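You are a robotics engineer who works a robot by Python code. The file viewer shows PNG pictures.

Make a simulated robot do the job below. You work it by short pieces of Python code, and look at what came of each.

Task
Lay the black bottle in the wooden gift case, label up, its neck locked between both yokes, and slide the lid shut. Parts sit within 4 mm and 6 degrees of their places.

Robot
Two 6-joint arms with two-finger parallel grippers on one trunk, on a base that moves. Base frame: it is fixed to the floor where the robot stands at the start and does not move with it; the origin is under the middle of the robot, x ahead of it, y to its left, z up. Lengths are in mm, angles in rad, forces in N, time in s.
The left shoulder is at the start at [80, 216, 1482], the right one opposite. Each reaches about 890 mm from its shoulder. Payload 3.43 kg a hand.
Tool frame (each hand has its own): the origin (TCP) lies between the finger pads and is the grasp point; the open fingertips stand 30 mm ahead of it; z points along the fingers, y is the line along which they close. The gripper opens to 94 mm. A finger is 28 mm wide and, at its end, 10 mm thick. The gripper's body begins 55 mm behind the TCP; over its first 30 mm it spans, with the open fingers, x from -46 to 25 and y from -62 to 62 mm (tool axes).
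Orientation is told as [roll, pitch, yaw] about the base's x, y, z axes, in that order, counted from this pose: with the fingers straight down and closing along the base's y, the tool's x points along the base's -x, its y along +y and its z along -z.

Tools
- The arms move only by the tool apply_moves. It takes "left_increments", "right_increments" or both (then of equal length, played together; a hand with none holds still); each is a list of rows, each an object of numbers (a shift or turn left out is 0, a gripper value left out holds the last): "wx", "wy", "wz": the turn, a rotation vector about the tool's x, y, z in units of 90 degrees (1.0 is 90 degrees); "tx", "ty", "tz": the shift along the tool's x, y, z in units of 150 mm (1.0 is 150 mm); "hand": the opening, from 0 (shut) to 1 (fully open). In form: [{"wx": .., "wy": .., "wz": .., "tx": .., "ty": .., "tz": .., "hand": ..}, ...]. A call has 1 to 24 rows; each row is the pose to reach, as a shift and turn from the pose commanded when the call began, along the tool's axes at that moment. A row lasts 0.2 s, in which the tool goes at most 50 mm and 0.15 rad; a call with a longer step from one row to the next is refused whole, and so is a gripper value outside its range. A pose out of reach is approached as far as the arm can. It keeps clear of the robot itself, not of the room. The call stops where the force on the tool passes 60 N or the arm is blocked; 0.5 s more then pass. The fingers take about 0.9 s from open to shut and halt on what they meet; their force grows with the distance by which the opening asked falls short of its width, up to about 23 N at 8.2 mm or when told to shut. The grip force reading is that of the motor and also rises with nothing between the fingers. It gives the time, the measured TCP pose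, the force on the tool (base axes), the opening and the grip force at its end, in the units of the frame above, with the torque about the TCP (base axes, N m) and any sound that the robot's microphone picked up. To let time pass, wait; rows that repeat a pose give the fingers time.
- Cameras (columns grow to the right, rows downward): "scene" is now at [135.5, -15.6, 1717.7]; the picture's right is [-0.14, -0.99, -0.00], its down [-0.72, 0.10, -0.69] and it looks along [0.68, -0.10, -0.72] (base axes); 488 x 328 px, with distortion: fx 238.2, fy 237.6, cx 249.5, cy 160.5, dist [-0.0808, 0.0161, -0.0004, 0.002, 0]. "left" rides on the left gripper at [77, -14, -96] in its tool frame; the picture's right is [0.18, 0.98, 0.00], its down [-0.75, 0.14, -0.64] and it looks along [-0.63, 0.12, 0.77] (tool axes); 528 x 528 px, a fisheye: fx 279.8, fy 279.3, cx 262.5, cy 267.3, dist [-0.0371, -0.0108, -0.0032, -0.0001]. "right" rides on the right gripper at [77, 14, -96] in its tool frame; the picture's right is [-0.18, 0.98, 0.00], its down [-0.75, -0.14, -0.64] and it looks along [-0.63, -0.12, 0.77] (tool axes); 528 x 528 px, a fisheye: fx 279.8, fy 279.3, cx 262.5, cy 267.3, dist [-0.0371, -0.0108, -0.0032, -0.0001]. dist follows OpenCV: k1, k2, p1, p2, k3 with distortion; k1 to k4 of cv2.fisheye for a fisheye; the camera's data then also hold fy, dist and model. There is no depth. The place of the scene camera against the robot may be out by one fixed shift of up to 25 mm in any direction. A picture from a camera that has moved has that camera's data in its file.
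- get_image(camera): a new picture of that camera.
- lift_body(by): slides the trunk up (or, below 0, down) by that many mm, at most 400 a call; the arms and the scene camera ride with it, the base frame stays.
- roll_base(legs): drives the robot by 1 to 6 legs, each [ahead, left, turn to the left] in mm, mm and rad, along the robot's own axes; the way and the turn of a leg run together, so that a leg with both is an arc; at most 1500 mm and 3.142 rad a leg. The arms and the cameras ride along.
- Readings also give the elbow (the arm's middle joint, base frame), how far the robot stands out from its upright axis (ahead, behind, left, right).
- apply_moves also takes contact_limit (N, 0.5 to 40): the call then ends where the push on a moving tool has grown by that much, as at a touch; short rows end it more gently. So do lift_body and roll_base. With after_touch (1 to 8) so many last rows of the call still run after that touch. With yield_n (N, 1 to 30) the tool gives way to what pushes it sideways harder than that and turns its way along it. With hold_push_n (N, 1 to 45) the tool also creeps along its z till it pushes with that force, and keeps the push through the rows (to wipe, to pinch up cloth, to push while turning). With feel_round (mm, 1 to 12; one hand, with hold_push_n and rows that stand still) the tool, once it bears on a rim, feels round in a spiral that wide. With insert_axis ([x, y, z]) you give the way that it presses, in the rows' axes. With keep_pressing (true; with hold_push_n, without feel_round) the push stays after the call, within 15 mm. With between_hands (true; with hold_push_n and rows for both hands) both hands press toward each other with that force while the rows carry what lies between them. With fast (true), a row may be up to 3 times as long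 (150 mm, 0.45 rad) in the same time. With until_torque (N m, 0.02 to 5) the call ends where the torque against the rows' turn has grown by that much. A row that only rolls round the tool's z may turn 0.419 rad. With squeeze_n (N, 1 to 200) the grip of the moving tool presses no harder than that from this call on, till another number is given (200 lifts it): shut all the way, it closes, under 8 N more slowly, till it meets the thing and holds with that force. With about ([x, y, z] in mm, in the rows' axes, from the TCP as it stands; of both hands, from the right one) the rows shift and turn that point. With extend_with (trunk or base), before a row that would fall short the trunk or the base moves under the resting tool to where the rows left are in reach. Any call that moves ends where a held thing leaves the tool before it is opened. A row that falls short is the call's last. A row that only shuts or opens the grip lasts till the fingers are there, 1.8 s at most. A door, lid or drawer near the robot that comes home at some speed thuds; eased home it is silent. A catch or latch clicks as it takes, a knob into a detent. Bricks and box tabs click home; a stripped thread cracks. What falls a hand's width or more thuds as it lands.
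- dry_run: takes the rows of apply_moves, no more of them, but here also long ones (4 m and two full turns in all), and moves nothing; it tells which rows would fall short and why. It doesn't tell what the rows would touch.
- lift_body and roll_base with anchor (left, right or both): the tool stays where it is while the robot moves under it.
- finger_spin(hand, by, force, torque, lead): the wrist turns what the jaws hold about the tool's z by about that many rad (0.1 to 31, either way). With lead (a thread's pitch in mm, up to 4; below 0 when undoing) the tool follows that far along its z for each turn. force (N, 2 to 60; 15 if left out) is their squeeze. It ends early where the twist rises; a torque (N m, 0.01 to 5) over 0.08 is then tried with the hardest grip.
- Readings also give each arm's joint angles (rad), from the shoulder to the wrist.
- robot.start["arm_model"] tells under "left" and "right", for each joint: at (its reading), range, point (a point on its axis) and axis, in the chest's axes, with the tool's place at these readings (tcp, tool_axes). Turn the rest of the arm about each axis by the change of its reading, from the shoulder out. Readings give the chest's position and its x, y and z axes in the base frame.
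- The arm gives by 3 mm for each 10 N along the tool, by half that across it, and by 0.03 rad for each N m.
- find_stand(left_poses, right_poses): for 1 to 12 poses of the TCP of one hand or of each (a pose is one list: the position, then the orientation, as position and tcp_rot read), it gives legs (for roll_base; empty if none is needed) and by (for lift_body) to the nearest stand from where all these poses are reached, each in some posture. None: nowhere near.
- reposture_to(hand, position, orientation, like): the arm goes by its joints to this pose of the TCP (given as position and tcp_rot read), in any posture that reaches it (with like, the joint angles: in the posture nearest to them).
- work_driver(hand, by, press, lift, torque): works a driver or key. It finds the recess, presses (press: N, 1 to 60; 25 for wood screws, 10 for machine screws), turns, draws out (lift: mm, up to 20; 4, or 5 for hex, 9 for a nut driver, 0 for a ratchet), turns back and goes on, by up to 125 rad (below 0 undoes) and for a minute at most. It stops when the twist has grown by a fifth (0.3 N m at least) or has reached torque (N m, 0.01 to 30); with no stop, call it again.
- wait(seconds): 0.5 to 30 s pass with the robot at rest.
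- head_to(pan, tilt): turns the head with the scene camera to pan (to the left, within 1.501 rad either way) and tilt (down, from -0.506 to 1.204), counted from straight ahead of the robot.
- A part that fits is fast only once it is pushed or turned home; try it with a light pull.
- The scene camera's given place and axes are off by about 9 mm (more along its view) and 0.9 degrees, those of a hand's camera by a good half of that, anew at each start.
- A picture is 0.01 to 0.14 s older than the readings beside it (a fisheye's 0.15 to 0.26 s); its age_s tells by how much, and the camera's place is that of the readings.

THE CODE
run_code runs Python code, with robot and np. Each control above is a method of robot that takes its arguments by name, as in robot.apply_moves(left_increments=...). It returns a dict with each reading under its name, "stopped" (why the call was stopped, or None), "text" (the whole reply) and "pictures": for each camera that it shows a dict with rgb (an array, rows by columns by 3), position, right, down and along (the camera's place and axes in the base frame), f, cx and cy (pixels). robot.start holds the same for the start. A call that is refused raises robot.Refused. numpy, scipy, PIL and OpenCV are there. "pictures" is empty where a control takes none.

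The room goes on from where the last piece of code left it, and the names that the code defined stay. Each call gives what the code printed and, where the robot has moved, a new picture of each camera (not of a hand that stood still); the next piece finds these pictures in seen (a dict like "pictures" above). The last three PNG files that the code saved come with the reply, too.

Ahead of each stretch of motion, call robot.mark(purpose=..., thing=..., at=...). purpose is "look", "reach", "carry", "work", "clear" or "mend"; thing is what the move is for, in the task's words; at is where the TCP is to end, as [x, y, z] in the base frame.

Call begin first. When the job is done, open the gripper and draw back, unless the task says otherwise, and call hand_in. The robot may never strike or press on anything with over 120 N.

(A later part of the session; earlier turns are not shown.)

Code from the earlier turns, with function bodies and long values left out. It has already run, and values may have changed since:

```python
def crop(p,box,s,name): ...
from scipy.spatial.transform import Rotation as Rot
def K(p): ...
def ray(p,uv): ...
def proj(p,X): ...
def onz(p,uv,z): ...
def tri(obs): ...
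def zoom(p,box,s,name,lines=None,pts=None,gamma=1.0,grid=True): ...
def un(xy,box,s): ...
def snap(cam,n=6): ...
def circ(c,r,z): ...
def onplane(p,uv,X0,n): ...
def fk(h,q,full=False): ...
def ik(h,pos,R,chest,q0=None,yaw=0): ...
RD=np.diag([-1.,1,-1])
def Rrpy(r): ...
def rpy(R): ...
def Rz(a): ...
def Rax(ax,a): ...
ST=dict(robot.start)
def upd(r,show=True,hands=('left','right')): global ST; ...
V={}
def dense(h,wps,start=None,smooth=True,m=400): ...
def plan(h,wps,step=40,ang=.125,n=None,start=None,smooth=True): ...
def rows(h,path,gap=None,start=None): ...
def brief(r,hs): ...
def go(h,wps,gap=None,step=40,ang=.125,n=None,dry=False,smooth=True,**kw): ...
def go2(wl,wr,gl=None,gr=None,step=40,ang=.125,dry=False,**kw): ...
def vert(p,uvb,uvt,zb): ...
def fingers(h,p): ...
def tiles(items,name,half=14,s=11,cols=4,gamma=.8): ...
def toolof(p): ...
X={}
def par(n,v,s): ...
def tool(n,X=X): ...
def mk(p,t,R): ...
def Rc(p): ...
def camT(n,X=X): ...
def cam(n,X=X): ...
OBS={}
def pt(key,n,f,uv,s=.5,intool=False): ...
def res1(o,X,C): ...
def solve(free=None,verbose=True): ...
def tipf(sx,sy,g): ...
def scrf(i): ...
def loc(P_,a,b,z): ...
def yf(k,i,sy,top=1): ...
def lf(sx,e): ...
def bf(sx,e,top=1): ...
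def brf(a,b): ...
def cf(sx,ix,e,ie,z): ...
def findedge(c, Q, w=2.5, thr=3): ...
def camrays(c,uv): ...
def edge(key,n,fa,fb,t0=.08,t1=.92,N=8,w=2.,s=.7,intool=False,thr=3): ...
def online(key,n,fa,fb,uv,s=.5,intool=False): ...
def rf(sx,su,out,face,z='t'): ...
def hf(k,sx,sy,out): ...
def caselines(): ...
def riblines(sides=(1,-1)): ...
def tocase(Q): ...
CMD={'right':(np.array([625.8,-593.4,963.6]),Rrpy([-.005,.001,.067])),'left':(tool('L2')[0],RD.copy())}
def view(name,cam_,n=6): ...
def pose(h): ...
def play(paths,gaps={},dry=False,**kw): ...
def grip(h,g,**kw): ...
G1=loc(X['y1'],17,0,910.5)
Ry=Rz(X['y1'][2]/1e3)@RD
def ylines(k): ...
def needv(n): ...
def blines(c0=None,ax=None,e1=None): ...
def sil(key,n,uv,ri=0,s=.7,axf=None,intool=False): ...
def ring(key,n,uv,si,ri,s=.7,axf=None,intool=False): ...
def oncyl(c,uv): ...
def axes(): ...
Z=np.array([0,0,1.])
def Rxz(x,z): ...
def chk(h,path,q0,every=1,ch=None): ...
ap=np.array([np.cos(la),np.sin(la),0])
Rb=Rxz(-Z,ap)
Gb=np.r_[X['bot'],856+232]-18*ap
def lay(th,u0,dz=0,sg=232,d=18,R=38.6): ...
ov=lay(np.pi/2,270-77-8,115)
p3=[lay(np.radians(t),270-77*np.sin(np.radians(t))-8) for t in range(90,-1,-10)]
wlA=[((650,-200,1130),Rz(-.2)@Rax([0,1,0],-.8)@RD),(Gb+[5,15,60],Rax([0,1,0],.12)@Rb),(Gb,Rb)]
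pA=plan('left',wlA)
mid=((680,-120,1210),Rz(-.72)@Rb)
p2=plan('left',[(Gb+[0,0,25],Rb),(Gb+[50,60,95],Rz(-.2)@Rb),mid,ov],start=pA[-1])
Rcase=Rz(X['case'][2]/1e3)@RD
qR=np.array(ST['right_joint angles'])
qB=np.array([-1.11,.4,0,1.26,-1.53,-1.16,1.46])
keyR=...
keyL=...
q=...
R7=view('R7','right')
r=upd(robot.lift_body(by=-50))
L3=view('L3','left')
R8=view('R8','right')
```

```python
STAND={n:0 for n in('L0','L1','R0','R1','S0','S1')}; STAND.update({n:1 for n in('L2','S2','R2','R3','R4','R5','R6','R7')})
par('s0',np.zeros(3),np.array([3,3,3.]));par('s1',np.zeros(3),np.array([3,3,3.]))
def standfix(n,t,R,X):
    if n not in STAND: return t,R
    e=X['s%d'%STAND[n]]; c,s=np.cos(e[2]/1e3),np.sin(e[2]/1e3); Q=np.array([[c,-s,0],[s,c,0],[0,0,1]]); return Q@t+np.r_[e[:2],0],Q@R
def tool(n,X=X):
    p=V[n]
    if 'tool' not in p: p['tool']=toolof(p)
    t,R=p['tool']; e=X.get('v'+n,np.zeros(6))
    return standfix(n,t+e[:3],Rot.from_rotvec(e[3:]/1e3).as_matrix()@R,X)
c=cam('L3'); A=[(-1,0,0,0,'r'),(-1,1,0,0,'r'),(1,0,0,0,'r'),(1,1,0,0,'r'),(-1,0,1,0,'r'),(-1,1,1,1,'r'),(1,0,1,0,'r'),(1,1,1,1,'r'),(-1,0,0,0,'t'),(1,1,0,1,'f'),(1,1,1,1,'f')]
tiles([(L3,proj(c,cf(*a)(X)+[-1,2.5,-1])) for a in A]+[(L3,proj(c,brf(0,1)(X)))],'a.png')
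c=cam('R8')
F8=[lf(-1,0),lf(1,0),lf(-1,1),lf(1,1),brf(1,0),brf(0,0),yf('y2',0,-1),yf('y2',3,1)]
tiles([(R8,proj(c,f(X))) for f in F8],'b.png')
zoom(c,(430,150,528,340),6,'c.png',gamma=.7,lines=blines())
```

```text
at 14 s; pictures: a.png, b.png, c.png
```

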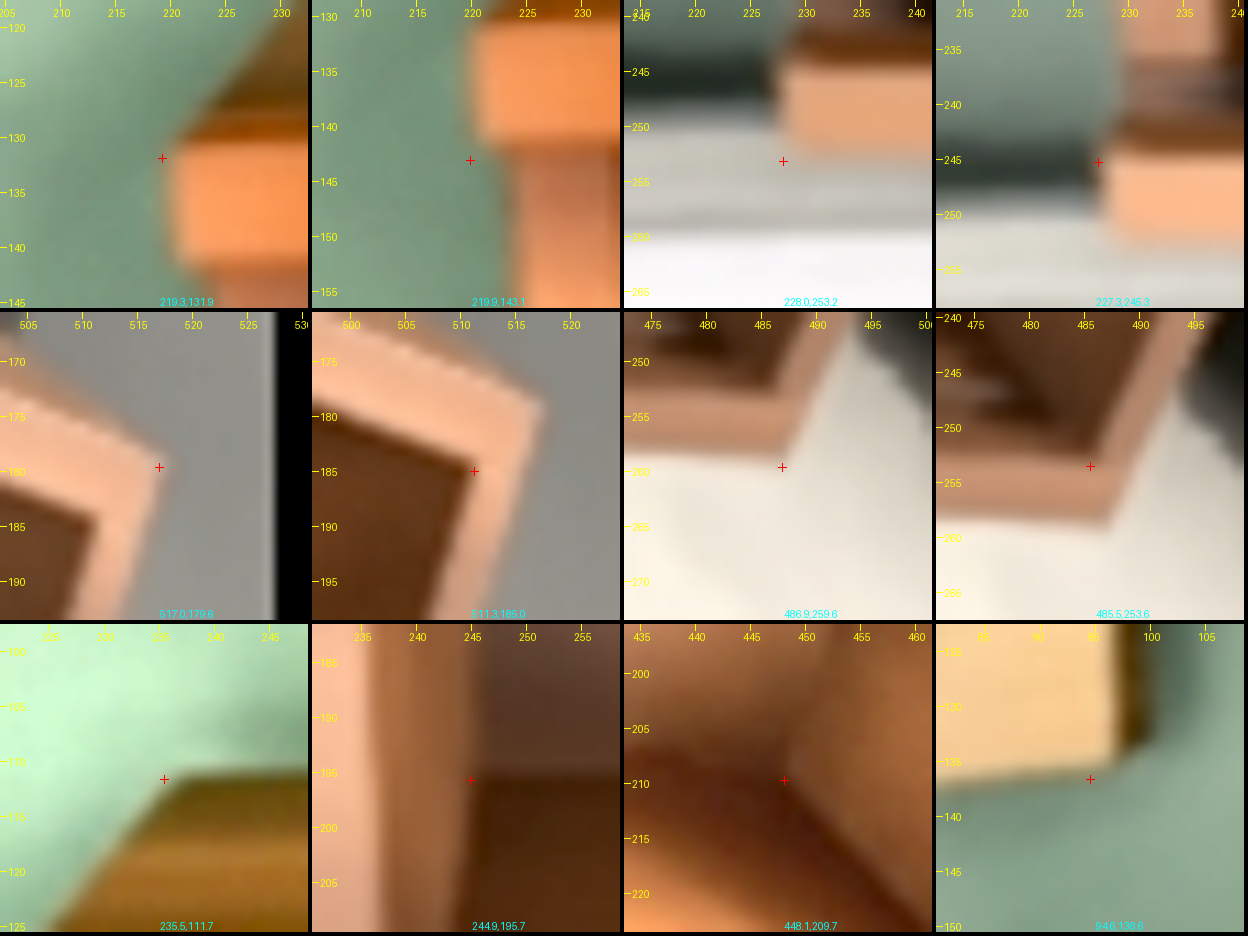

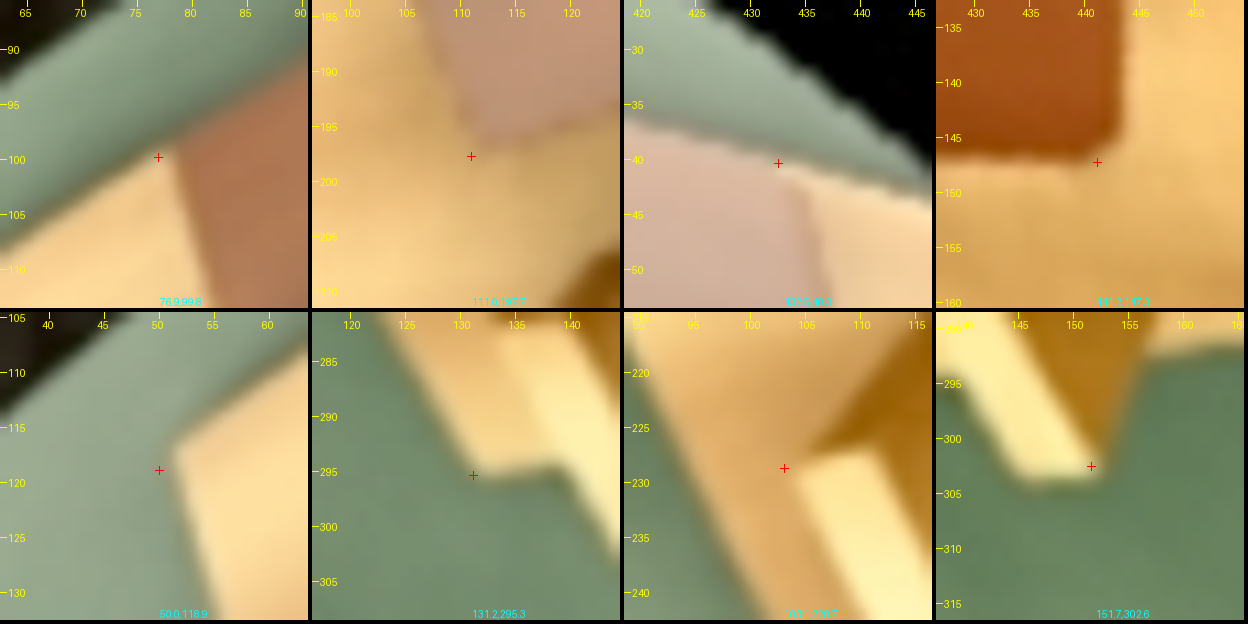

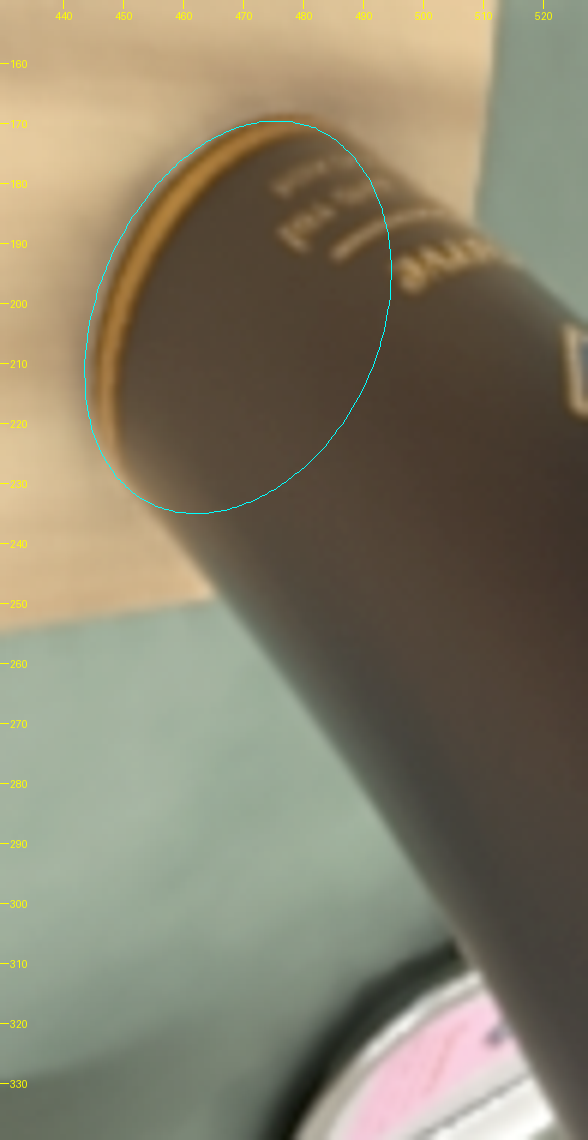

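```python
for a,uv in zip(A,[(219.7,130.5),(220.7,141.7),(228,252.7),(227.6,244.4),(517.9,179),(511.7,184),(487.2,259.2),(486,253.2),(236.5,111.3),(245.3,195.3),(448.5,209.3)]): pt(('c',a),'L3',cf(*a),uv,.5 if a[4]=='r' else 1)
pt('br01','L3',brf(0,1),(96.7,135.3))
for i,(f,uv) in enumerate(zip(F8,[(78,98.8),(111.8,197.9),(434.9,40.3),(443.2,147.5),(51.2,117),(131.8,296),(104.2,228),(152.8,303.7)])): pt(('f8',i),'R8',f,uv,.7)
OBS.pop(('l+1','R4'))
sil('bs','R8',[(455,235.5),(475,261),(500,298.5),(490,175.5),(510,189),(525,201)])
ring('bb','R8',[(445.3,215),(448.3,195),(457,179),(470,169.7)],None,0,1)
online('ewo','L3',cf(-1,1,0,0,'e'),cf(1,1,0,0,'e'),[(223.7,145),(226,190),(228.9,230)]);online('ewi','L3',cf(-1,1,0,1,'e'),cf(1,1,0,1,'e'),[(234.2,145),(235.7,190),(238,230)])
solve()
chest=np.array(ST['chest position']); U,Vv=axes(); Rcase=Rz(X['case'][2]/1e3)@RD
CMD['left']=(tool('L3')[0],RD.copy())
print(tool('L3')[0],tool('R8')[0],oncyl(cam('R0'),(499.7,355.3)),oncyl(cam('R0'),(513,390)),oncyl(cam('R8'),(523.7,203.5)))
Gb=np.r_[X['bot'],X['z'][1]+232]-18*ap
pre=(Gb+[-12,12,42],Rz(-.1)@Rax([0,1,0],.17)@Rb)
wlA=[((625,-180,1110),Rz(-.3)@Rax([0,1,0],-.8)@RD),pre]
pA=plan('left',wlA); d=play({'left':pA+[(Gb,Rb)]},dry=True); q=chk('left',pA+[(Gb,Rb)],ST['left_joint angles'],2)
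zoom(L3,(215,215,335,260),12,'a.png',gamma=.6)
zoom(L3,(400,200,510,270),12,'b.png',gamma=.6)
```

```text
cost 82.24659241556338 548
mleft [ 3.31 -4.39 -3.98 13.68 -5.24 -9.87] +- [0.5 0.3 0.8 1.5 2.2 2.3]
mright [ 0.82  3.25 -1.6   5.18 14.57 -7.67] +- [0.5 0.3 0.8 1.4 1.9 1.8]
mscene [  3.6   -5.35 -14.45   7.13  -0.4   -3.19] +- [6.8 5.8 5.8 5.9 7.3 4.6]
tip [13.07 30.13  0.48] +- [0.2 0.5 0.2]
scr [ 22.82 -62.39  21.59  39.4 ] +- [0.6 0.8 0.2 0.4]
z [848.64 856.35] +- [4.9 1.1]
yk [85.09 39.39  7.93 29.35 20.78] +- [0.3 0.5 0.1 0.2 0.8]
y1 [ 602.69 -589.31   58.3 ] +- [0.9 0.7 3.1]
y2 [ 606.91 -659.43   57.32] +- [0.9 0.8 3.4]
lid [ 501.69 -664.36   58.36] +- [0.8 0.8 2.6]
ld [ 92.59 269.13 874.8   48.8   12.68  11.98   2.36] +- [0.5 1.1 1.1 0.4 0.3 0.6 0.3]
brd [ 674.56 -705.13   59.78] +- [1.  0.9 2.2]
bd [219.5  440.64] +- [0.8 1. ]
case [662.65 -98.14 192.31] +- [0.9 0.6 2.4]
cd [101.66 278.61   8.03 952.05 940.53 857.7 ] +- [0.7 1.7 0.2 1.6 1.9 2.4]
rb [ 54.8   9.6   6.    6.  934.5] +- [1.  0.5 0.5 0.5 2. ]
hd [60.25  4.5   8.  ] +- [0.6 3.5 3.5]
bot [ 592.96 -328.68] +- [0.9 0.8]
bt [ 39.1  183.74 205.    14.   228.    16.   255.  ] +- [ 0.2  1.  20.  20.  20.  20.  20. ]
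s0 [-1.4   2.19 -0.27] +- [0.8 1.2 1.5]
s1 [-1.37  1.35  1.15] +- [0.8 1.  1.2]
  big (('tip', -1, -1), 'R2') [-0.6 -1.4]
  big (('tip', -1, 1), 'R2') [0.9 1. ]
  big ('fl1', 'L2') [-0.1  2. ]
  big ('bs', 'R8') [ 0.3  0.6  1.2 -1. ]
[ 649.912  -66.552 1036.604] [ 561.807 -541.161  965.864] (array([ 553.881, -329.963,  942.661]), np.float64(181.88144648148523)) (array([ 553.867, -329.392, 1021.555]), np.float64(181.0447461448247)) (array([ 553.931, -326.33 ,  925.233]), np.float64(176.55605422838855))
15 rows; left hand would fall short: row 13, 14, 15 (row 13: the arm would meet the robot's body; short by 6.0 mm and 0.017 rad; no clear posture reaches the last pose from here; it does with the base -71.0 mm ahead and -71.0 to the left; it does with the tool turned by [0.0, 0.0, -0.524] rad about the base axes; with extend_with the robot looks for a place from which the rows are in reach)
0 [ 650.  -72. 1043.] [-0.38  0.81  0.    1.22 -0.01 -1.98  0.36] err 0.0 elb [ 359.   42. 1140.] wr [ 639.  -70. 1248.]
2 [ 646.  -97. 1068.] [-0.44  0.73  0.    1.43 -0.07 -1.9   0.31] err 0.0 elb [ 336.   34. 1118.] wr [ 592.  -86. 1266.]
4 [ 639. -128. 1089.] [-0.51  0.66  0.    1.6  -0.13 -1.78  0.28] err 0.0 elb [ 310.   27. 1098.] wr [ 546. -106. 1270.]
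6 [ 630. -164. 1105.] [-0.59  0.58  0.    1.7  -0.2  -1.6   0.25] err 0.0 elb [ 283.   21. 1081.] wr [ 502. -127. 1261.]
8 [ 617. -203. 1116.] [-0.71  0.52  0.    1.73 -0.37 -1.4   0.34] err 0.0 elb [ 254.   11. 1068.] wr [ 459. -164. 1240.]
10 [ 597. -250. 1124.] [-0.86  0.51  0.    1.66 -0.68 -1.23  0.58] err 0.0 elb [ 228.   -8. 1064.] wr [ 413. -222. 1211.]
12 [ 570. -304. 1130.] [-1.01  0.54  0.    1.48 -1.05 -1.13  0.92] err 0.0 elb [ 209.  -35. 1071.] wr [ 371. -290. 1175.]
14 [ 575. -330. 1088.] [-1.05  0.63  0.    1.04 -1.52 -1.11  1.45] err 0.0 elb [ 212.  -62. 1092.] wr [ 370. -340. 1088.]
at 14 s; pictures: scene, a.png, b.png
```

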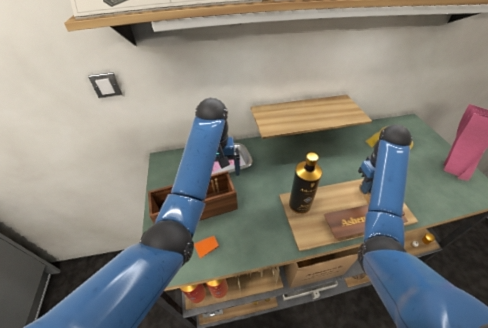

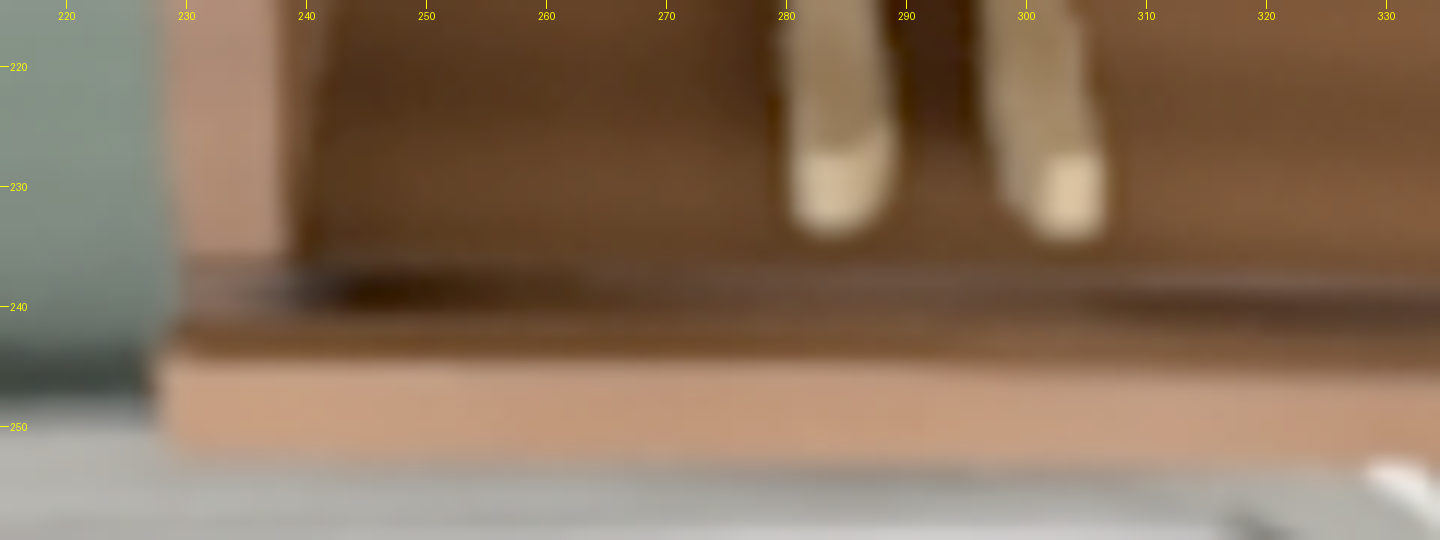

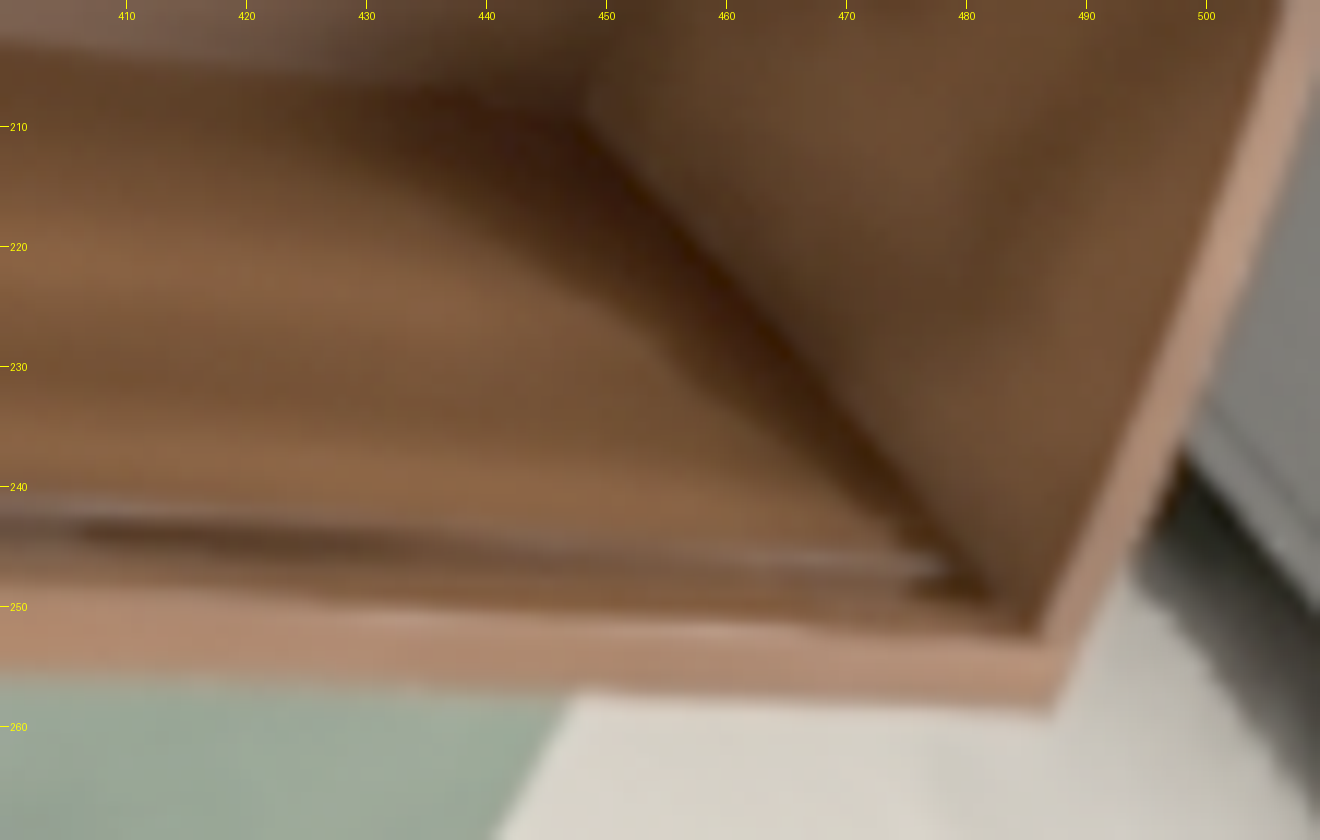

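```python
wlA=[((600,-170,1095),Rz(-.3)@Rax([0,1,0],-.8)@RD),(Gb-45*ap+[0,8,8],Rz(-.05)@Rb),(Gb,Rb)]
for tgt in [(560,-600,975),(550,-650,975),(520,-700,975)]:
    print(tgt, fk('right',ik('right',tgt,Ry,chest,qR)[0],True)[2][3]+chest)
    d=go2(wlA,[(tgt,Ry)],dry=True)
q=chk('left',plan('left',wlA),ST['left_joint angles'],1)
```

```text
(560, -600, 975) [ 303.312 -425.568 1103.272]
16 rows; left hand would fall short: row 12, 13, 14, 15, 16 (row 12: the arm would meet the robot's body; short by 12.0 mm and 0.052 rad; no clear posture reaches the last pose from here; it does with the base -71.0 mm ahead and -71.0 to the left; it does with the tool turned by [0.0, 0.0, -0.524] rad about the base axes; with extend_with the robot looks for a place from which the rows are in reach)
(550, -650, 975) [ 304.927 -453.083 1121.965]
16 rows; left hand would fall short: row 12, 13, 14, 15, 16 (row 12: the arm would meet the robot's body; short by 12.0 mm and 0.052 rad; no clear posture reaches the last pose from here; it does with the base -71.0 mm ahead and -71.0 to the left; it does with the tool turned by [0.0, 0.0, -0.524] rad about the base axes; with extend_with the robot looks for a place from which the rows are in reach)
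(520, -700, 975) [ 293.808 -479.11  1132.525]
16 rows; left hand would fall short: row 12, 13, 14, 15, 16 (row 12: the arm would meet the robot's body; short by 12.0 mm and 0.052 rad; no clear posture reaches the last pose from here; it does with the base -71.0 mm ahead and -71.0 to the left; it does with the tool turned by [0.0, 0.0, -0.524] rad about the base axes; with extend_with the robot looks for a place from which the rows are in reach)
0 [ 647.  -72. 1043.] [-0.38  0.8   0.    1.24 -0.01 -1.98  0.36] err 0.0 elb [ 357.   42. 1137.] wr [ 636.  -70. 1247.]
1 [ 641.  -84. 1055.] [-0.42  0.75  0.    1.38 -0.04 -1.96  0.34] err 0.0 elb [ 342.   39. 1122.] wr [ 607.  -78. 1257.]
2 [ 635.  -97. 1066.] [-0.45  0.69  0.    1.5  -0.07 -1.91  0.31] err 0.0 elb [ 326.   36. 1108.] wr [ 578.  -86. 1263.]
3 [ 628. -112. 1076.] [-0.49  0.65  0.    1.6  -0.11 -1.86  0.29] err 0.0 elb [ 310.   33. 1096.] wr [ 550.  -94. 1265.]
4 [ 620. -127. 1085.] [-0.53  0.6   0.    1.69 -0.14 -1.78  0.28] err 0.0 elb [ 294.   31. 1084.] wr [ 522. -103. 1263.]
5 [ 612. -144. 1091.] [-0.57  0.55  0.    1.75 -0.18 -1.69  0.27] err 0.0 elb [ 277.   30. 1073.] wr [ 496. -112. 1257.]
6 [ 604. -161. 1094.] [-0.62  0.5   0.    1.8  -0.22 -1.58  0.26] err 0.0 elb [ 259.   30. 1062.] wr [ 471. -122. 1245.]
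7 [ 595. -180. 1095.] [-0.68  0.45  0.    1.83 -0.31 -1.47  0.3 ] err 0.0 elb [ 240.   29. 1052.] wr [ 446. -138. 1230.]
8 [ 584. -204. 1096.] [-0.77  0.42  0.    1.81 -0.45 -1.36  0.41] err 0.0 elb [ 222.   24. 1047.] wr [ 419. -166. 1212.]
9 [ 570. -231. 1096.] [-0.86  0.4   0.    1.76 -0.63 -1.26  0.55] err 0.0 elb [ 207.   16. 1044.] wr [ 392. -199. 1192.]
10 [ 557. -259. 1096.] [-0.95  0.41  0.    1.68 -0.82 -1.19  0.71] err 0.0 elb [ 196.    5. 1045.] wr [ 367. -234. 1171.]
11 [ 544. -285. 1096.] [-1.02  0.43  0.    1.58 -1.02 -1.14  0.9 ] err 0.0 elb [ 188.   -8. 1049.] wr [ 347. -267. 1149.]
12 [ 535. -307. 1096.] [-1.08  0.46  0.    1.45 -1.22 -1.12  1.09] err 0.0 elb [ 184.  -22. 1055.] wr [ 333. -296. 1126.]
13 [ 530. -321. 1096.] [-1.11  0.5   0.    1.31 -1.41 -1.12  1.28] err 0.0 elb [ 184.  -35. 1063.] wr [ 325. -319. 1103.]
14 [ 556. -328. 1092.] [-1.08  0.58  0.    1.14 -1.5  -1.12  1.4 ] err 0.0 elb [ 200.  -54. 1081.] wr [ 351. -336. 1092.]
15 [ 575. -330. 1088.] [-1.05  0.63  0.    1.04 -1.52 -1.11  1.45] err 0.0 elb [ 212.  -62. 1092.] wr [ 370. -340. 1088.]
at 14 s; pictures: scene
```

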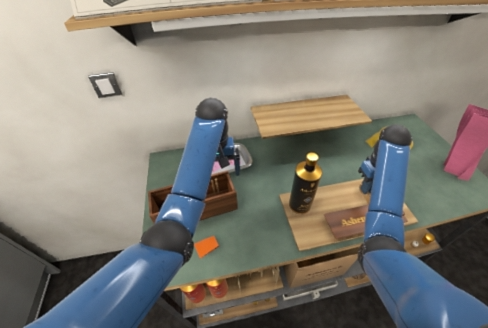

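```python
robot.mark(purpose='reach',thing='black bottle',at=Gb.round().tolist())
STAND.update({n:2 for n in('L3','R8','S3')}); par('s2',np.zeros(3),np.array([1.5,1.5,1.5]))
r=upd(robot.roll_base(legs=[[0,-115,0]]))
for h in CMD: CMD[h]=(CMD[h][0]+[0,-115,0],CMD[h][1])
chest=np.array(ST['chest position'])
L4=view('L4','left');R9=view('R9','right')
la=np.radians(2); ap=np.array([np.cos(la),np.sin(la),0]); Rb=Rxz(-Z,ap); Gb=np.r_[X['bot'],X['z'][1]+232]-18*ap
pre=(Gb-50*ap+[0,10,4],Rz(-.1)@Rb)
wlA=[((570,-235,1075),Rz(-.2)@Rax([0,1,0],-.8)@RD),pre]
pA=plan('left',wlA); d=play({'left':pA+[(Gb,Rb),(Gb+[0,0,30],Rb)]},dry=True); q=chk('left',pA+[(Gb,Rb)],ST['left_joint angles'],2)
```

```text
t: 15.1
left_position: [648.3, -175.6, 1037.1]
left_tcp_rot: [-0.004, 0.0, 0.004]
left_force: [1.1, 0.2, 0.4]
left_torque: [-0.01, -0.01, 0.03]
left_finger_gap: 94.2
left_grip_force: 0.0
left_joint angles: [-0.37, 0.833, 0.0, 1.161, 0.0, -1.993, 0.37]
left_elbow: [361.4, -69.4, 1146.4]
right_position: [562.2, -653.1, 967.0]
right_tcp_rot: [-0.003, 0.001, 0.056]
right_force: [0.8, 0.3, -0.1]
right_torque: [-0.02, 0.02, 0.0]
right_finger_gap: 7.4
right_grip_force: 23.0
right_joint angles: [0.504, 0.585, 0.0, 1.388, 0.0, -1.972, -0.559]
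right_elbow: [292.6, -505.2, 1081.2]
trunk travel left (down, up): [-694.0, 146.0]
robot x, y, heading: [11.8, -177.1, -0.001]
stands out: [688.0, 360.0, 322.0, 524.0]
chest position: [11.5, -176.9, 1362.7]
chest axes: [[1.0, 0.0022, -0.0003], [-0.0022, 1.0, -0.0032], [0.0003, 0.0032, 1.0]]
head pan, tilt: [-0.145, 0.81]
L4 tool [ 648.3 -176.1 1036.9] [-0.004  0.     0.003] cmd [ 649.9 -181.6 1036.6] [0. 0. 0.]
R9 tool [ 562.5 -652.   966.9] [-0.002  0.001  0.056] cmd [ 562.4 -656.6  965.5] [0.    0.    0.055]
16 rows; every row is in reach
0 [ 643. -184. 1040.] [-0.39  0.79  0.    1.25 -0.02 -1.98  0.37] err 0.0 elb [ 353.  -69. 1134.] wr [ 631. -183. 1245.]
2 [ 616. -198. 1054.] [-0.46  0.62  0.    1.59 -0.1  -1.92  0.34] err 0.0 elb [ 307.  -67. 1090.] wr [ 556. -189. 1250.]
4 [ 592. -214. 1065.] [-0.54  0.48  0.    1.82 -0.19 -1.78  0.32] err 0.0 elb [ 262.  -63. 1058.] wr [ 488. -197. 1241.]
6 [ 572. -233. 1074.] [-0.62  0.34  0.    1.96 -0.3  -1.57  0.31] err 0.0 elb [ 219.  -53. 1034.] wr [ 430. -205. 1220.]
8 [ 554. -256. 1081.] [-0.74  0.24  0.    2.   -0.51 -1.34  0.45] err 0.0 elb [ 182.  -44. 1020.] wr [ 382. -229. 1188.]
10 [ 540. -283. 1087.] [-0.87  0.18  0.    1.94 -0.81 -1.12  0.69] err 0.0 elb [ 158.  -39. 1013.] wr [ 345. -260. 1149.]
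12 [ 527. -313. 1092.] [-0.97  0.18  0.    1.79 -1.2  -0.99  1.03] err 0.0 elb [ 149.  -45. 1013.] wr [ 323. -298. 1104.]
14 [ 575. -329. 1088.] [-0.93  0.33  0.    1.53 -1.37 -1.    1.22] err 0.0 elb [ 182.  -84. 1032.] wr [ 370. -336. 1088.]
at 15 s; pictures: scene, right, left
```

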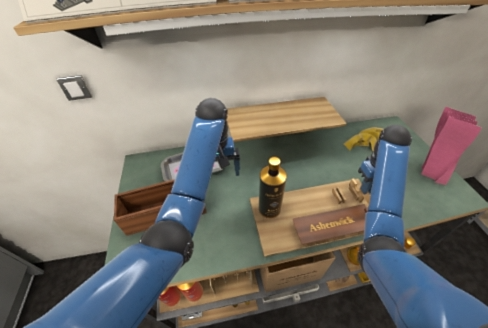

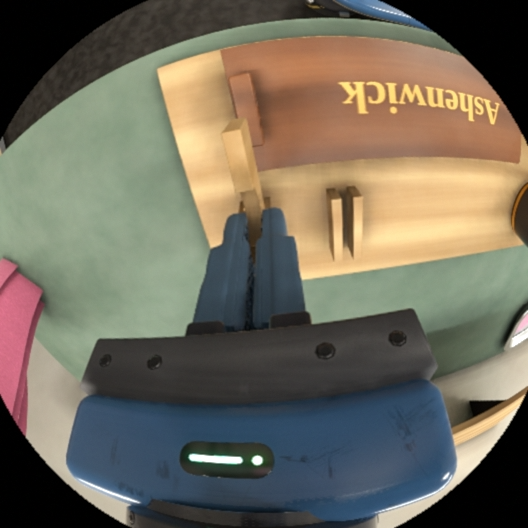

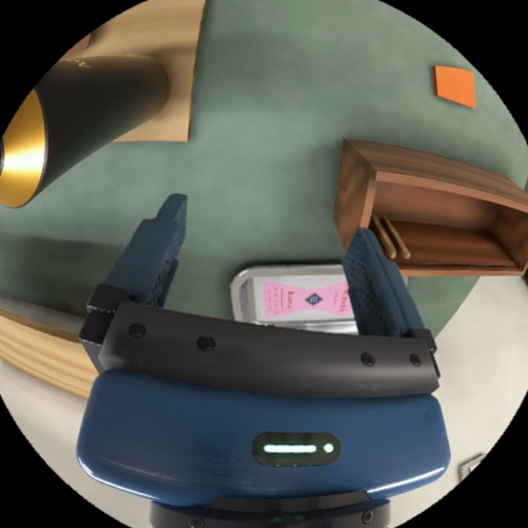

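```python
CMD['left']=(tool('L4')[0],Rrpy([-.002,0,.001])); CMD['right']=(tool('R9')[0]-[0,0,1],Rrpy([-.002,0,.056]))
def boxpts(x,y,z,d=4):
    g=[np.linspace(a,b,max(2,int(abs(b-a)/d)+1)) for a,b in(x,y,z)]; return np.array(np.meshgrid(*g)).reshape(3,-1).T
def gpts(gap):
    g=gap/2; L=[boxpts((-46,25),(-66,66),(-55,-140),8),boxpts((40,100),(-40,40),(-75,-130),8)]
    for s in(1,-1): L+=[boxpts((-14,14),(s*g,s*(g+10)),(8,30)),boxpts((-15,15),(s*g,s*(g+18)),(-55,8))]
    return np.concatenate(L)
def botclear(Q):
    r=np.linalg.norm(Q[:,:2]-X['bot'],axis=1); s=Q[:,2]-X['z'][1]
    return min(np.hypot(np.maximum(r-39.5,0),np.maximum(s-186,0)).min(),np.hypot(np.maximum(r-28,0),np.maximum(s-194,0)).min(),np.hypot(np.maximum(r-16.5,0),np.maximum(s-250,0)).min())
pre=(Gb-55*ap+[0,10,4],Rz(-.12)@Rb)
wlA=[((555,-205,1080),Rz(-.25)@Rax([0,1,0],-.8)@RD),pre]
pA=plan('left',wlA); d=play({'left':pA+[(Gb,Rb)]},dry=True)
print([round(botclear(gpts(60)@R.T+p)) for p,R in pA])
zoom(cam('L4'),(0,30,210,220),6,'a.png',gamma=.7,lines=blines())
zoom(cam('L4'),(320,130,440,290),8,'b.png',gamma=.7)
```

```text
15 rows; every row is in reach
[70, 65, 61, 58, 55, 51, 48, 44, 37, 30, 27, 25, 30, 36]
at 15 s; pictures: scene, a.png, b.png
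```

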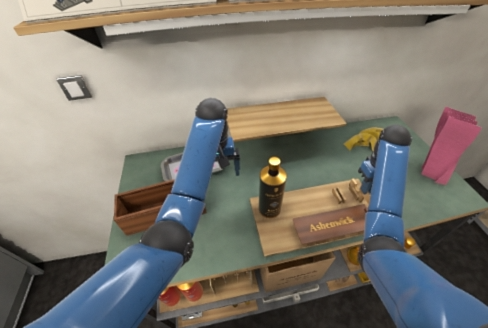

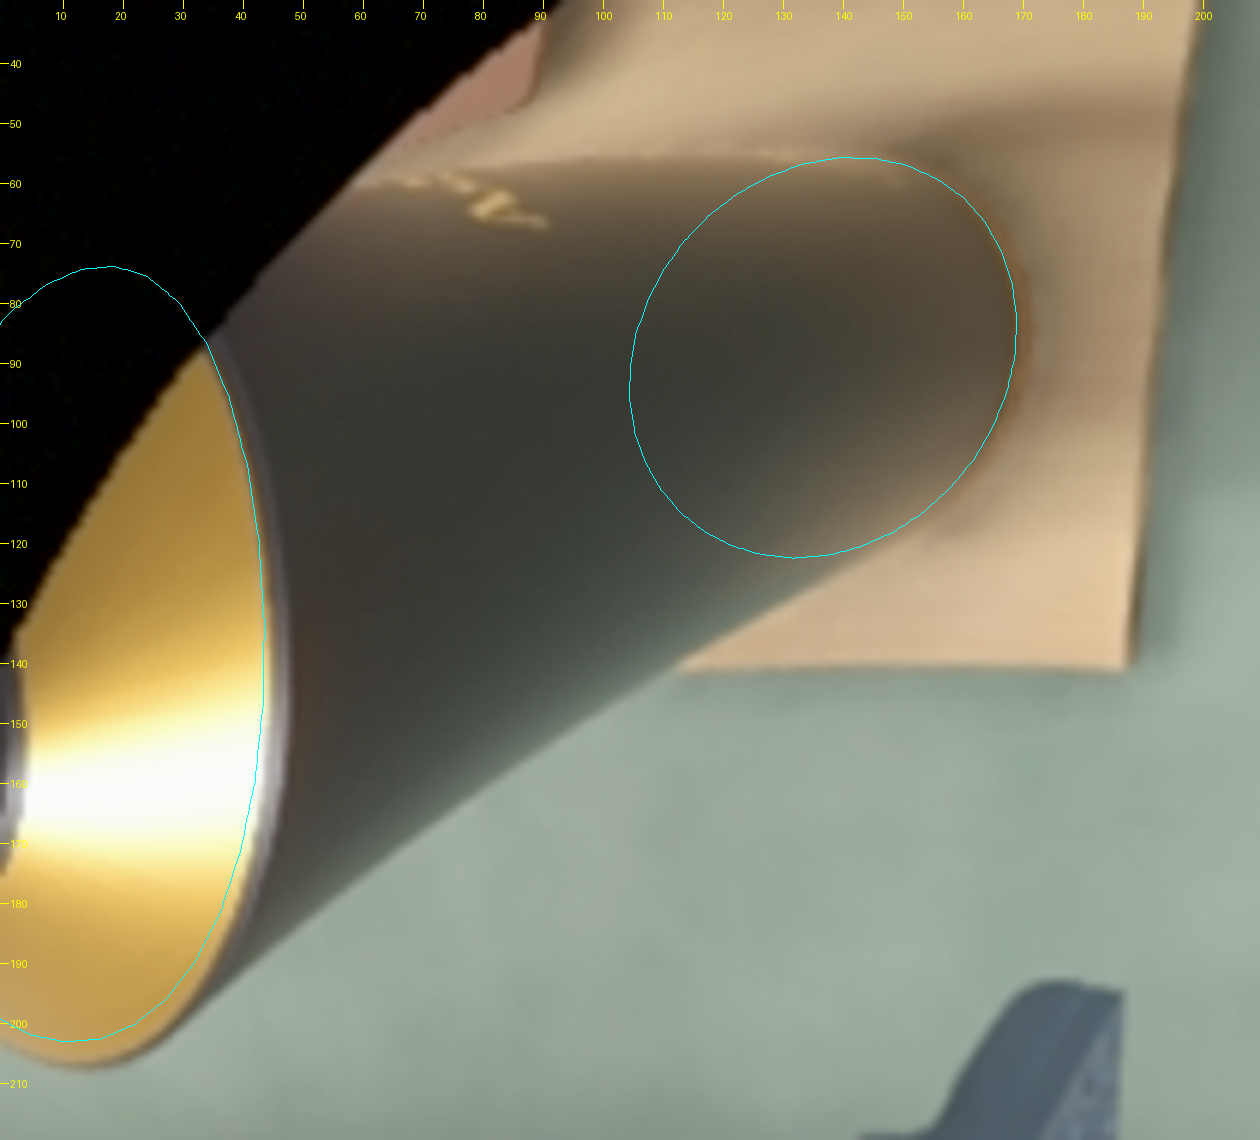

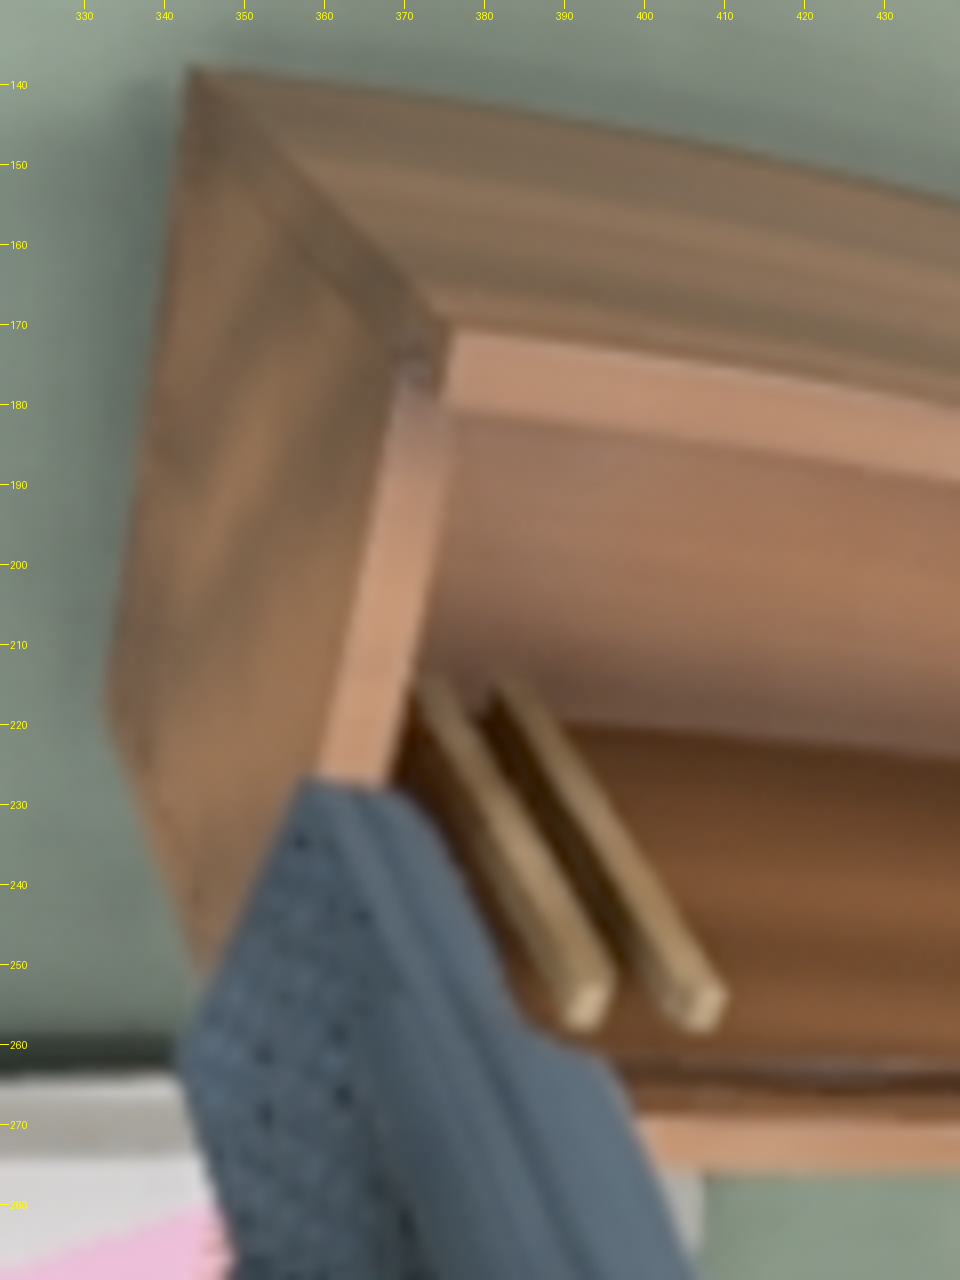

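```python
robot.mark(purpose='reach',thing='black bottle',at=Gb.round().tolist())
r=play({'left':pA},{'left':60})
L5=view('L5','left')
zoom(cam('L5'),(130,0,400,330),4,'a.png',gamma=.7,lines=blines())
```

```text
t 19.0 stopped: None
left position=[521.1, -324.9, 1090.2] tcp_rot=[1.332, -1.564, -1.417] force=[-0.3, -0.2, 0.2] torque=[-0.01, 0.01, -0.01] finger_gap=60.1 grip_force=0.1 joint angles=[-0.988, 0.175, 0.0, 1.766, -1.292, -0.955, 1.105]
  >> left joints allow a turn about the tool's z of: [4.014, -1.745]
code32:4: UserWarning: Gimbal lock detected. Setting third angle to zero since it is not possible to uniquely determine all angles.
  L5=view('L5','left')
L5 tool [ 520.1 -324.1 1090.6] [ 1.496 -1.565 -1.58 ] cmd [ 520.  -321.2 1092.4] [-0.085 -1.571  0.   ]
at 19 s; pictures: scene, right, left, a.png
```

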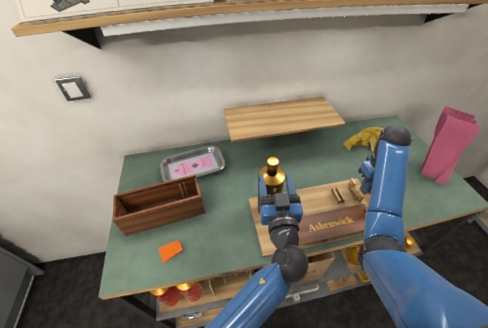

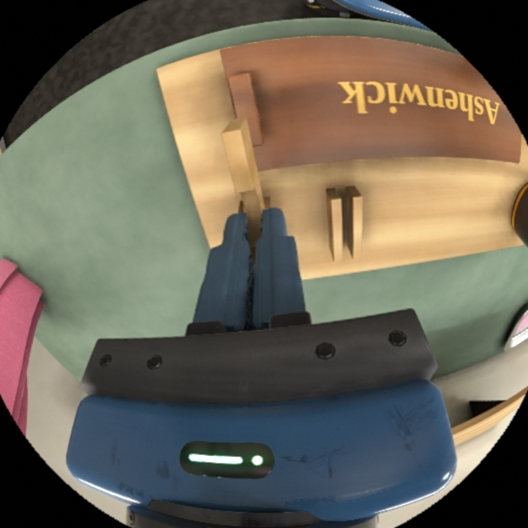

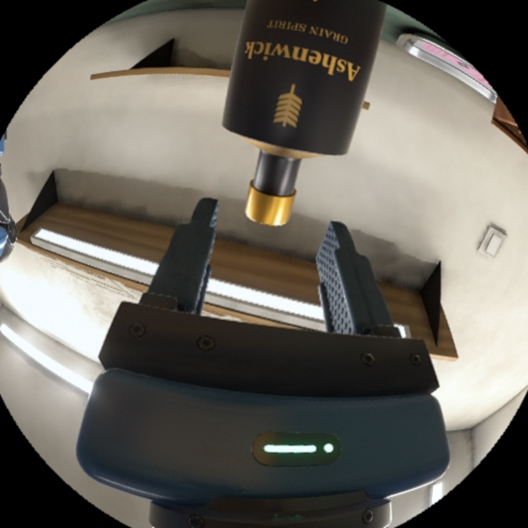

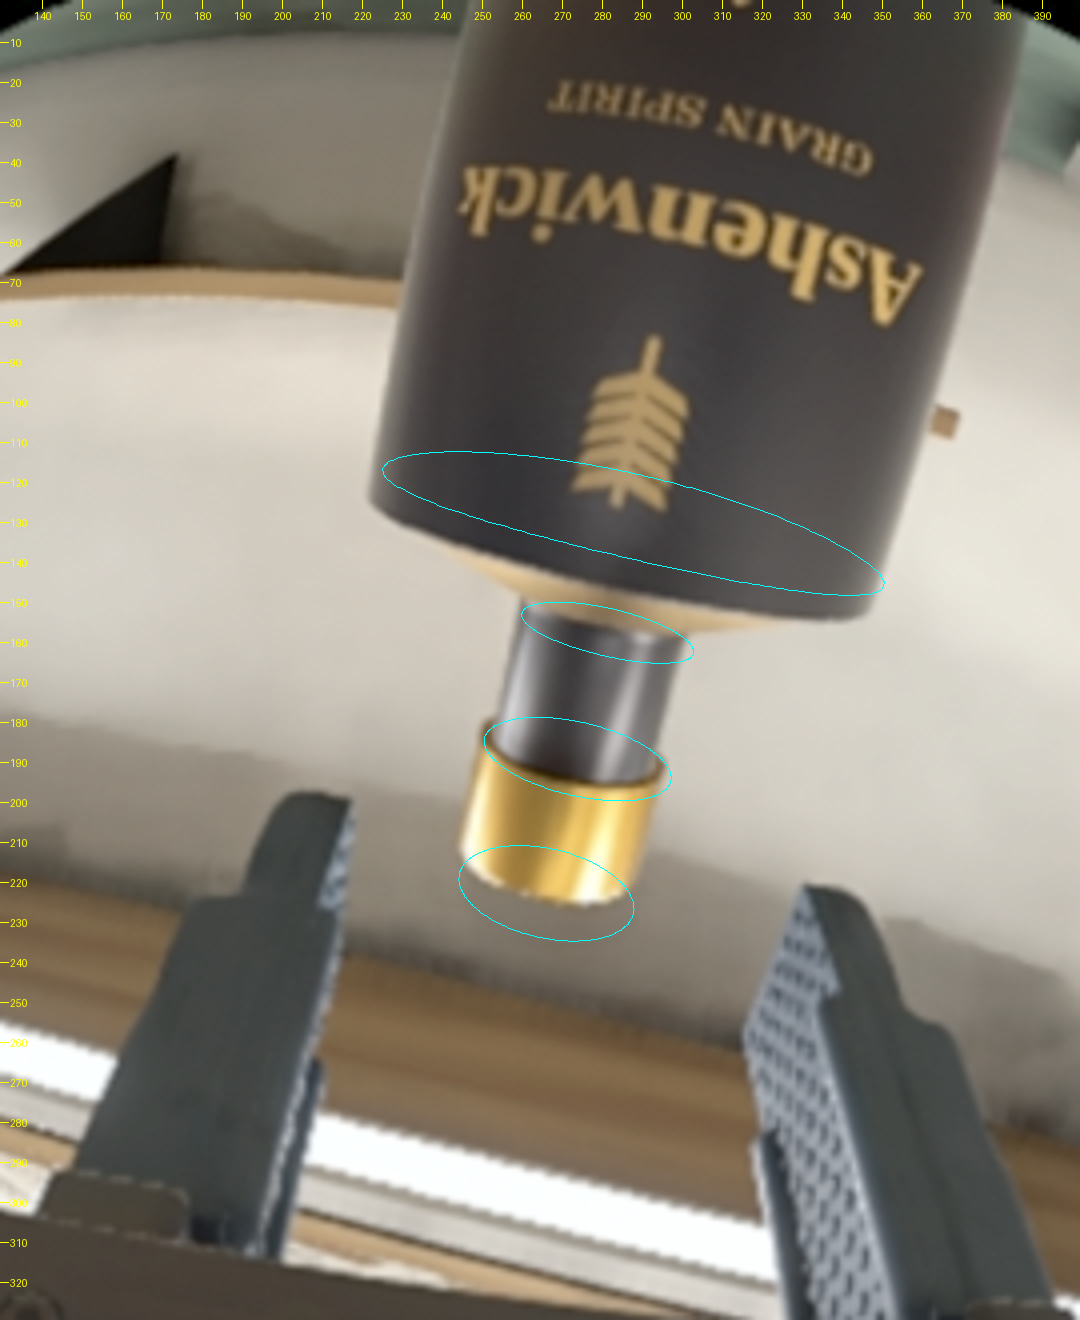

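```python
import warnings; warnings.filterwarnings('ignore')
def refine(n,poly,w=2.5,N=None):
    # sub-pixel edge points along a pixel polyline
    c=cam(n); poly=np.array(poly,float)
    if N: poly=np.array([np.interp(np.linspace(0,len(poly)-1,N),np.arange(len(poly)),poly[:,k]) for k in(0,1)]).T
    return findedge(c,c['position']+100*ray(c,poly),w)
sil('bs','L5',np.r_[refine('L5',[(243,20),(237,44),(231,68),(226,98),(223,115)]),refine('L5',[(378,45),(371,70),(363,95),(355,123),(350,142)])],s=.6)
ring('bsh','L5',refine('L5',[(228,129.5),(245,135.5),(265,141.5),(285,146.5),(305,150.5),(325,154),(340,154.7)]),1,0,.6)
sil('bn','L5',np.r_[refine('L5',[(258.5,153),(256.5,164),(254.2,175)]),refine('L5',[(300.3,162),(297,174),(294,185)])],3,.6)
sil('bc','L5',np.r_[refine('L5',[(249,187),(247,197),(245,208)]),refine('L5',[(294.5,198),(291.7,207),(289,217)])],5,.6)
ring('bcb','L5',[(256,190.2),(264,193.7),(274,196),(285,196.7)],4,5,.7)
ring('bct','L5',refine('L5',[(248,217.5),(256,222),(266,225),(276,225.8),(283,224.5)]),6,5,.6)
ring('bnb','L5',[(272,151.5),(280,153.5),(290,156)],2,3,1)
sil('bs','L4',np.r_[refine('L4',[(45,187),(70,167),(95,151),(125,134)]),refine('L4',[(65,59),(85,56.5),(105,55),(125,54.3)],1.5)],s=.6)
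ring('bsh','L4',[(39.5,92),(45.5,120),(47.7,145),(45.5,172),(39,191)],1,0,.8)
pt('br01','L4',brf(0,1),(186.8,141.4))
for a,uv,s in [((-1,0,0,0,'r'),(376,170.6),.5),((-1,1,0,0,'r'),(374.6,180.2),.7),((-1,0,0,0,'t'),(343,137.5),.7),((1,0,0,0,'t'),(332.2,218.5),1)]: pt(('c',a),'L4',cf(*a),uv,s)
online('ewo','L4',cf(-1,1,0,0,'e'),cf(1,1,0,0,'e'),refine('L4',[(367.2,188),(363.8,205),(360,222)]));online('ewi','L4',cf(-1,1,0,1,'e'),cf(1,1,0,1,'e'),refine('L4',[(372.6,205),(370.4,215),(368,225)]))
pt(('tip',1,-1),'L5',tipf(1,-1,60.1),(218.5,199.5),.6,True);pt(('tip',1,1),'L5',tipf(1,1,60.1),(330.3,220.2),.5,True);pt(('tip',-1,1),'L5',tipf(-1,1,60.1),(315,258),.7,True)
solve()
for uv in [(293.1,84),(288.5,105),(283.9,126)]: print(oncyl(cam('L5'),uv))
print([oncyl(cam('L5'),uv)[1] for uv in [(266.5,27),(348,39),(245.5,41.5),(360,65)]],tool('L5')[0],X['vL5'])
zoom(cam('L5'),(210,60,380,240),6,'a.png',gamma=.7,lines=blines())
```

```text
cost 119.014561222792 637
mleft [  4.52  -4.65  -5.61  13.27  -6.36 -10.14] +- [0.4 0.2 0.5 1.3 1.8 1.6]
mright [ 1.97  3.46 -3.17  5.57 13.03 -7.62] +- [0.4 0.2 0.6 1.3 1.8 1.6]
mscene [  3.68  -4.91 -13.14   6.89  -0.7   -3.  ] +- [6.8 5.8 5.8 5.9 7.3 4.6]
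tip [13.35 29.79  0.74] +- [0.2 0.5 0.1]
scr [ 23.31 -63.66  21.84  39.85] +- [0.5 0.5 0.2 0.4]
z [852.41 858.34] +- [2.1 0.8]
yk [85.06 39.28  7.92 29.34 20.74] +- [0.3 0.5 0.1 0.2 0.8]
y1 [ 602.81 -588.77   58.77] +- [0.9 0.7 3.1]
y2 [ 607.07 -658.82   57.35] +- [1.  0.8 3.4]
lid [ 501.97 -663.82   59.34] +- [1.  0.9 2.7]
ld [ 92.51 268.75 876.62  48.75  12.67  11.92   2.39] +- [0.5 1.1 0.9 0.4 0.3 0.6 0.3]
brd [ 674.79 -704.51   59.86] +- [1.1 0.9 2.2]
bd [219.35 440.46] +- [0.8 0.9]
case [662.19 -97.51 193.11] +- [0.8 0.6 2.1]
cd [101.3  277.58   7.95 954.7  943.3  860.74] +- [0.5 1.2 0.1 1.1 1.2 1.8]
rb [ 54.8   9.6   6.    6.  934.5] +- [1.  0.5 0.5 0.5 2. ]
hd [60.2  4.5  8. ] +- [0.6 3.5 3.5]
bot [ 592.87 -327.98] +- [0.7 0.5]
bt [ 39.58 184.23 202.67  13.34 223.31  15.42 244.94] +- [0.1 0.8 0.9 0.2 0.8 0.2 0.9]
s0 [-0.71  2.34  0.12] +- [0.9 1.2 1.5]
s1 [-0.69  1.54  1.79] +- [0.8 1.1 1.4]
s2 [0.72 0.02 0.66] +- [0.8 0.9 1.1]
  big (('tip', -1, 1), 'R2') [0.5 1.4]
  big ('fl1', 'L2') [-0.1  2. ]
  big ('bs', 'L2') [-0.6 -1.1 -1.6 -1.4]
  big ('bsh', 'L4') [ 0.2 -0.9  0.   1.4]
(array([ 553.393, -330.722, 1009.794]), np.float64(183.97731094058642))
(array([ 553.38 , -330.534, 1020.886]), np.float64(183.70430303575344))
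(array([ 553.37 , -330.369, 1031.961]), np.float64(183.4648414420933))
[np.float64(212.63680746389863), np.float64(154.3730190741766), np.float64(232.0994146603556), np.float64(136.4877014319245)] [ 520.325 -322.358 1089.641] [ 0.207  1.791 -0.929  0.187  0.175  0.386]
at 19 s; pictures: a.png
```

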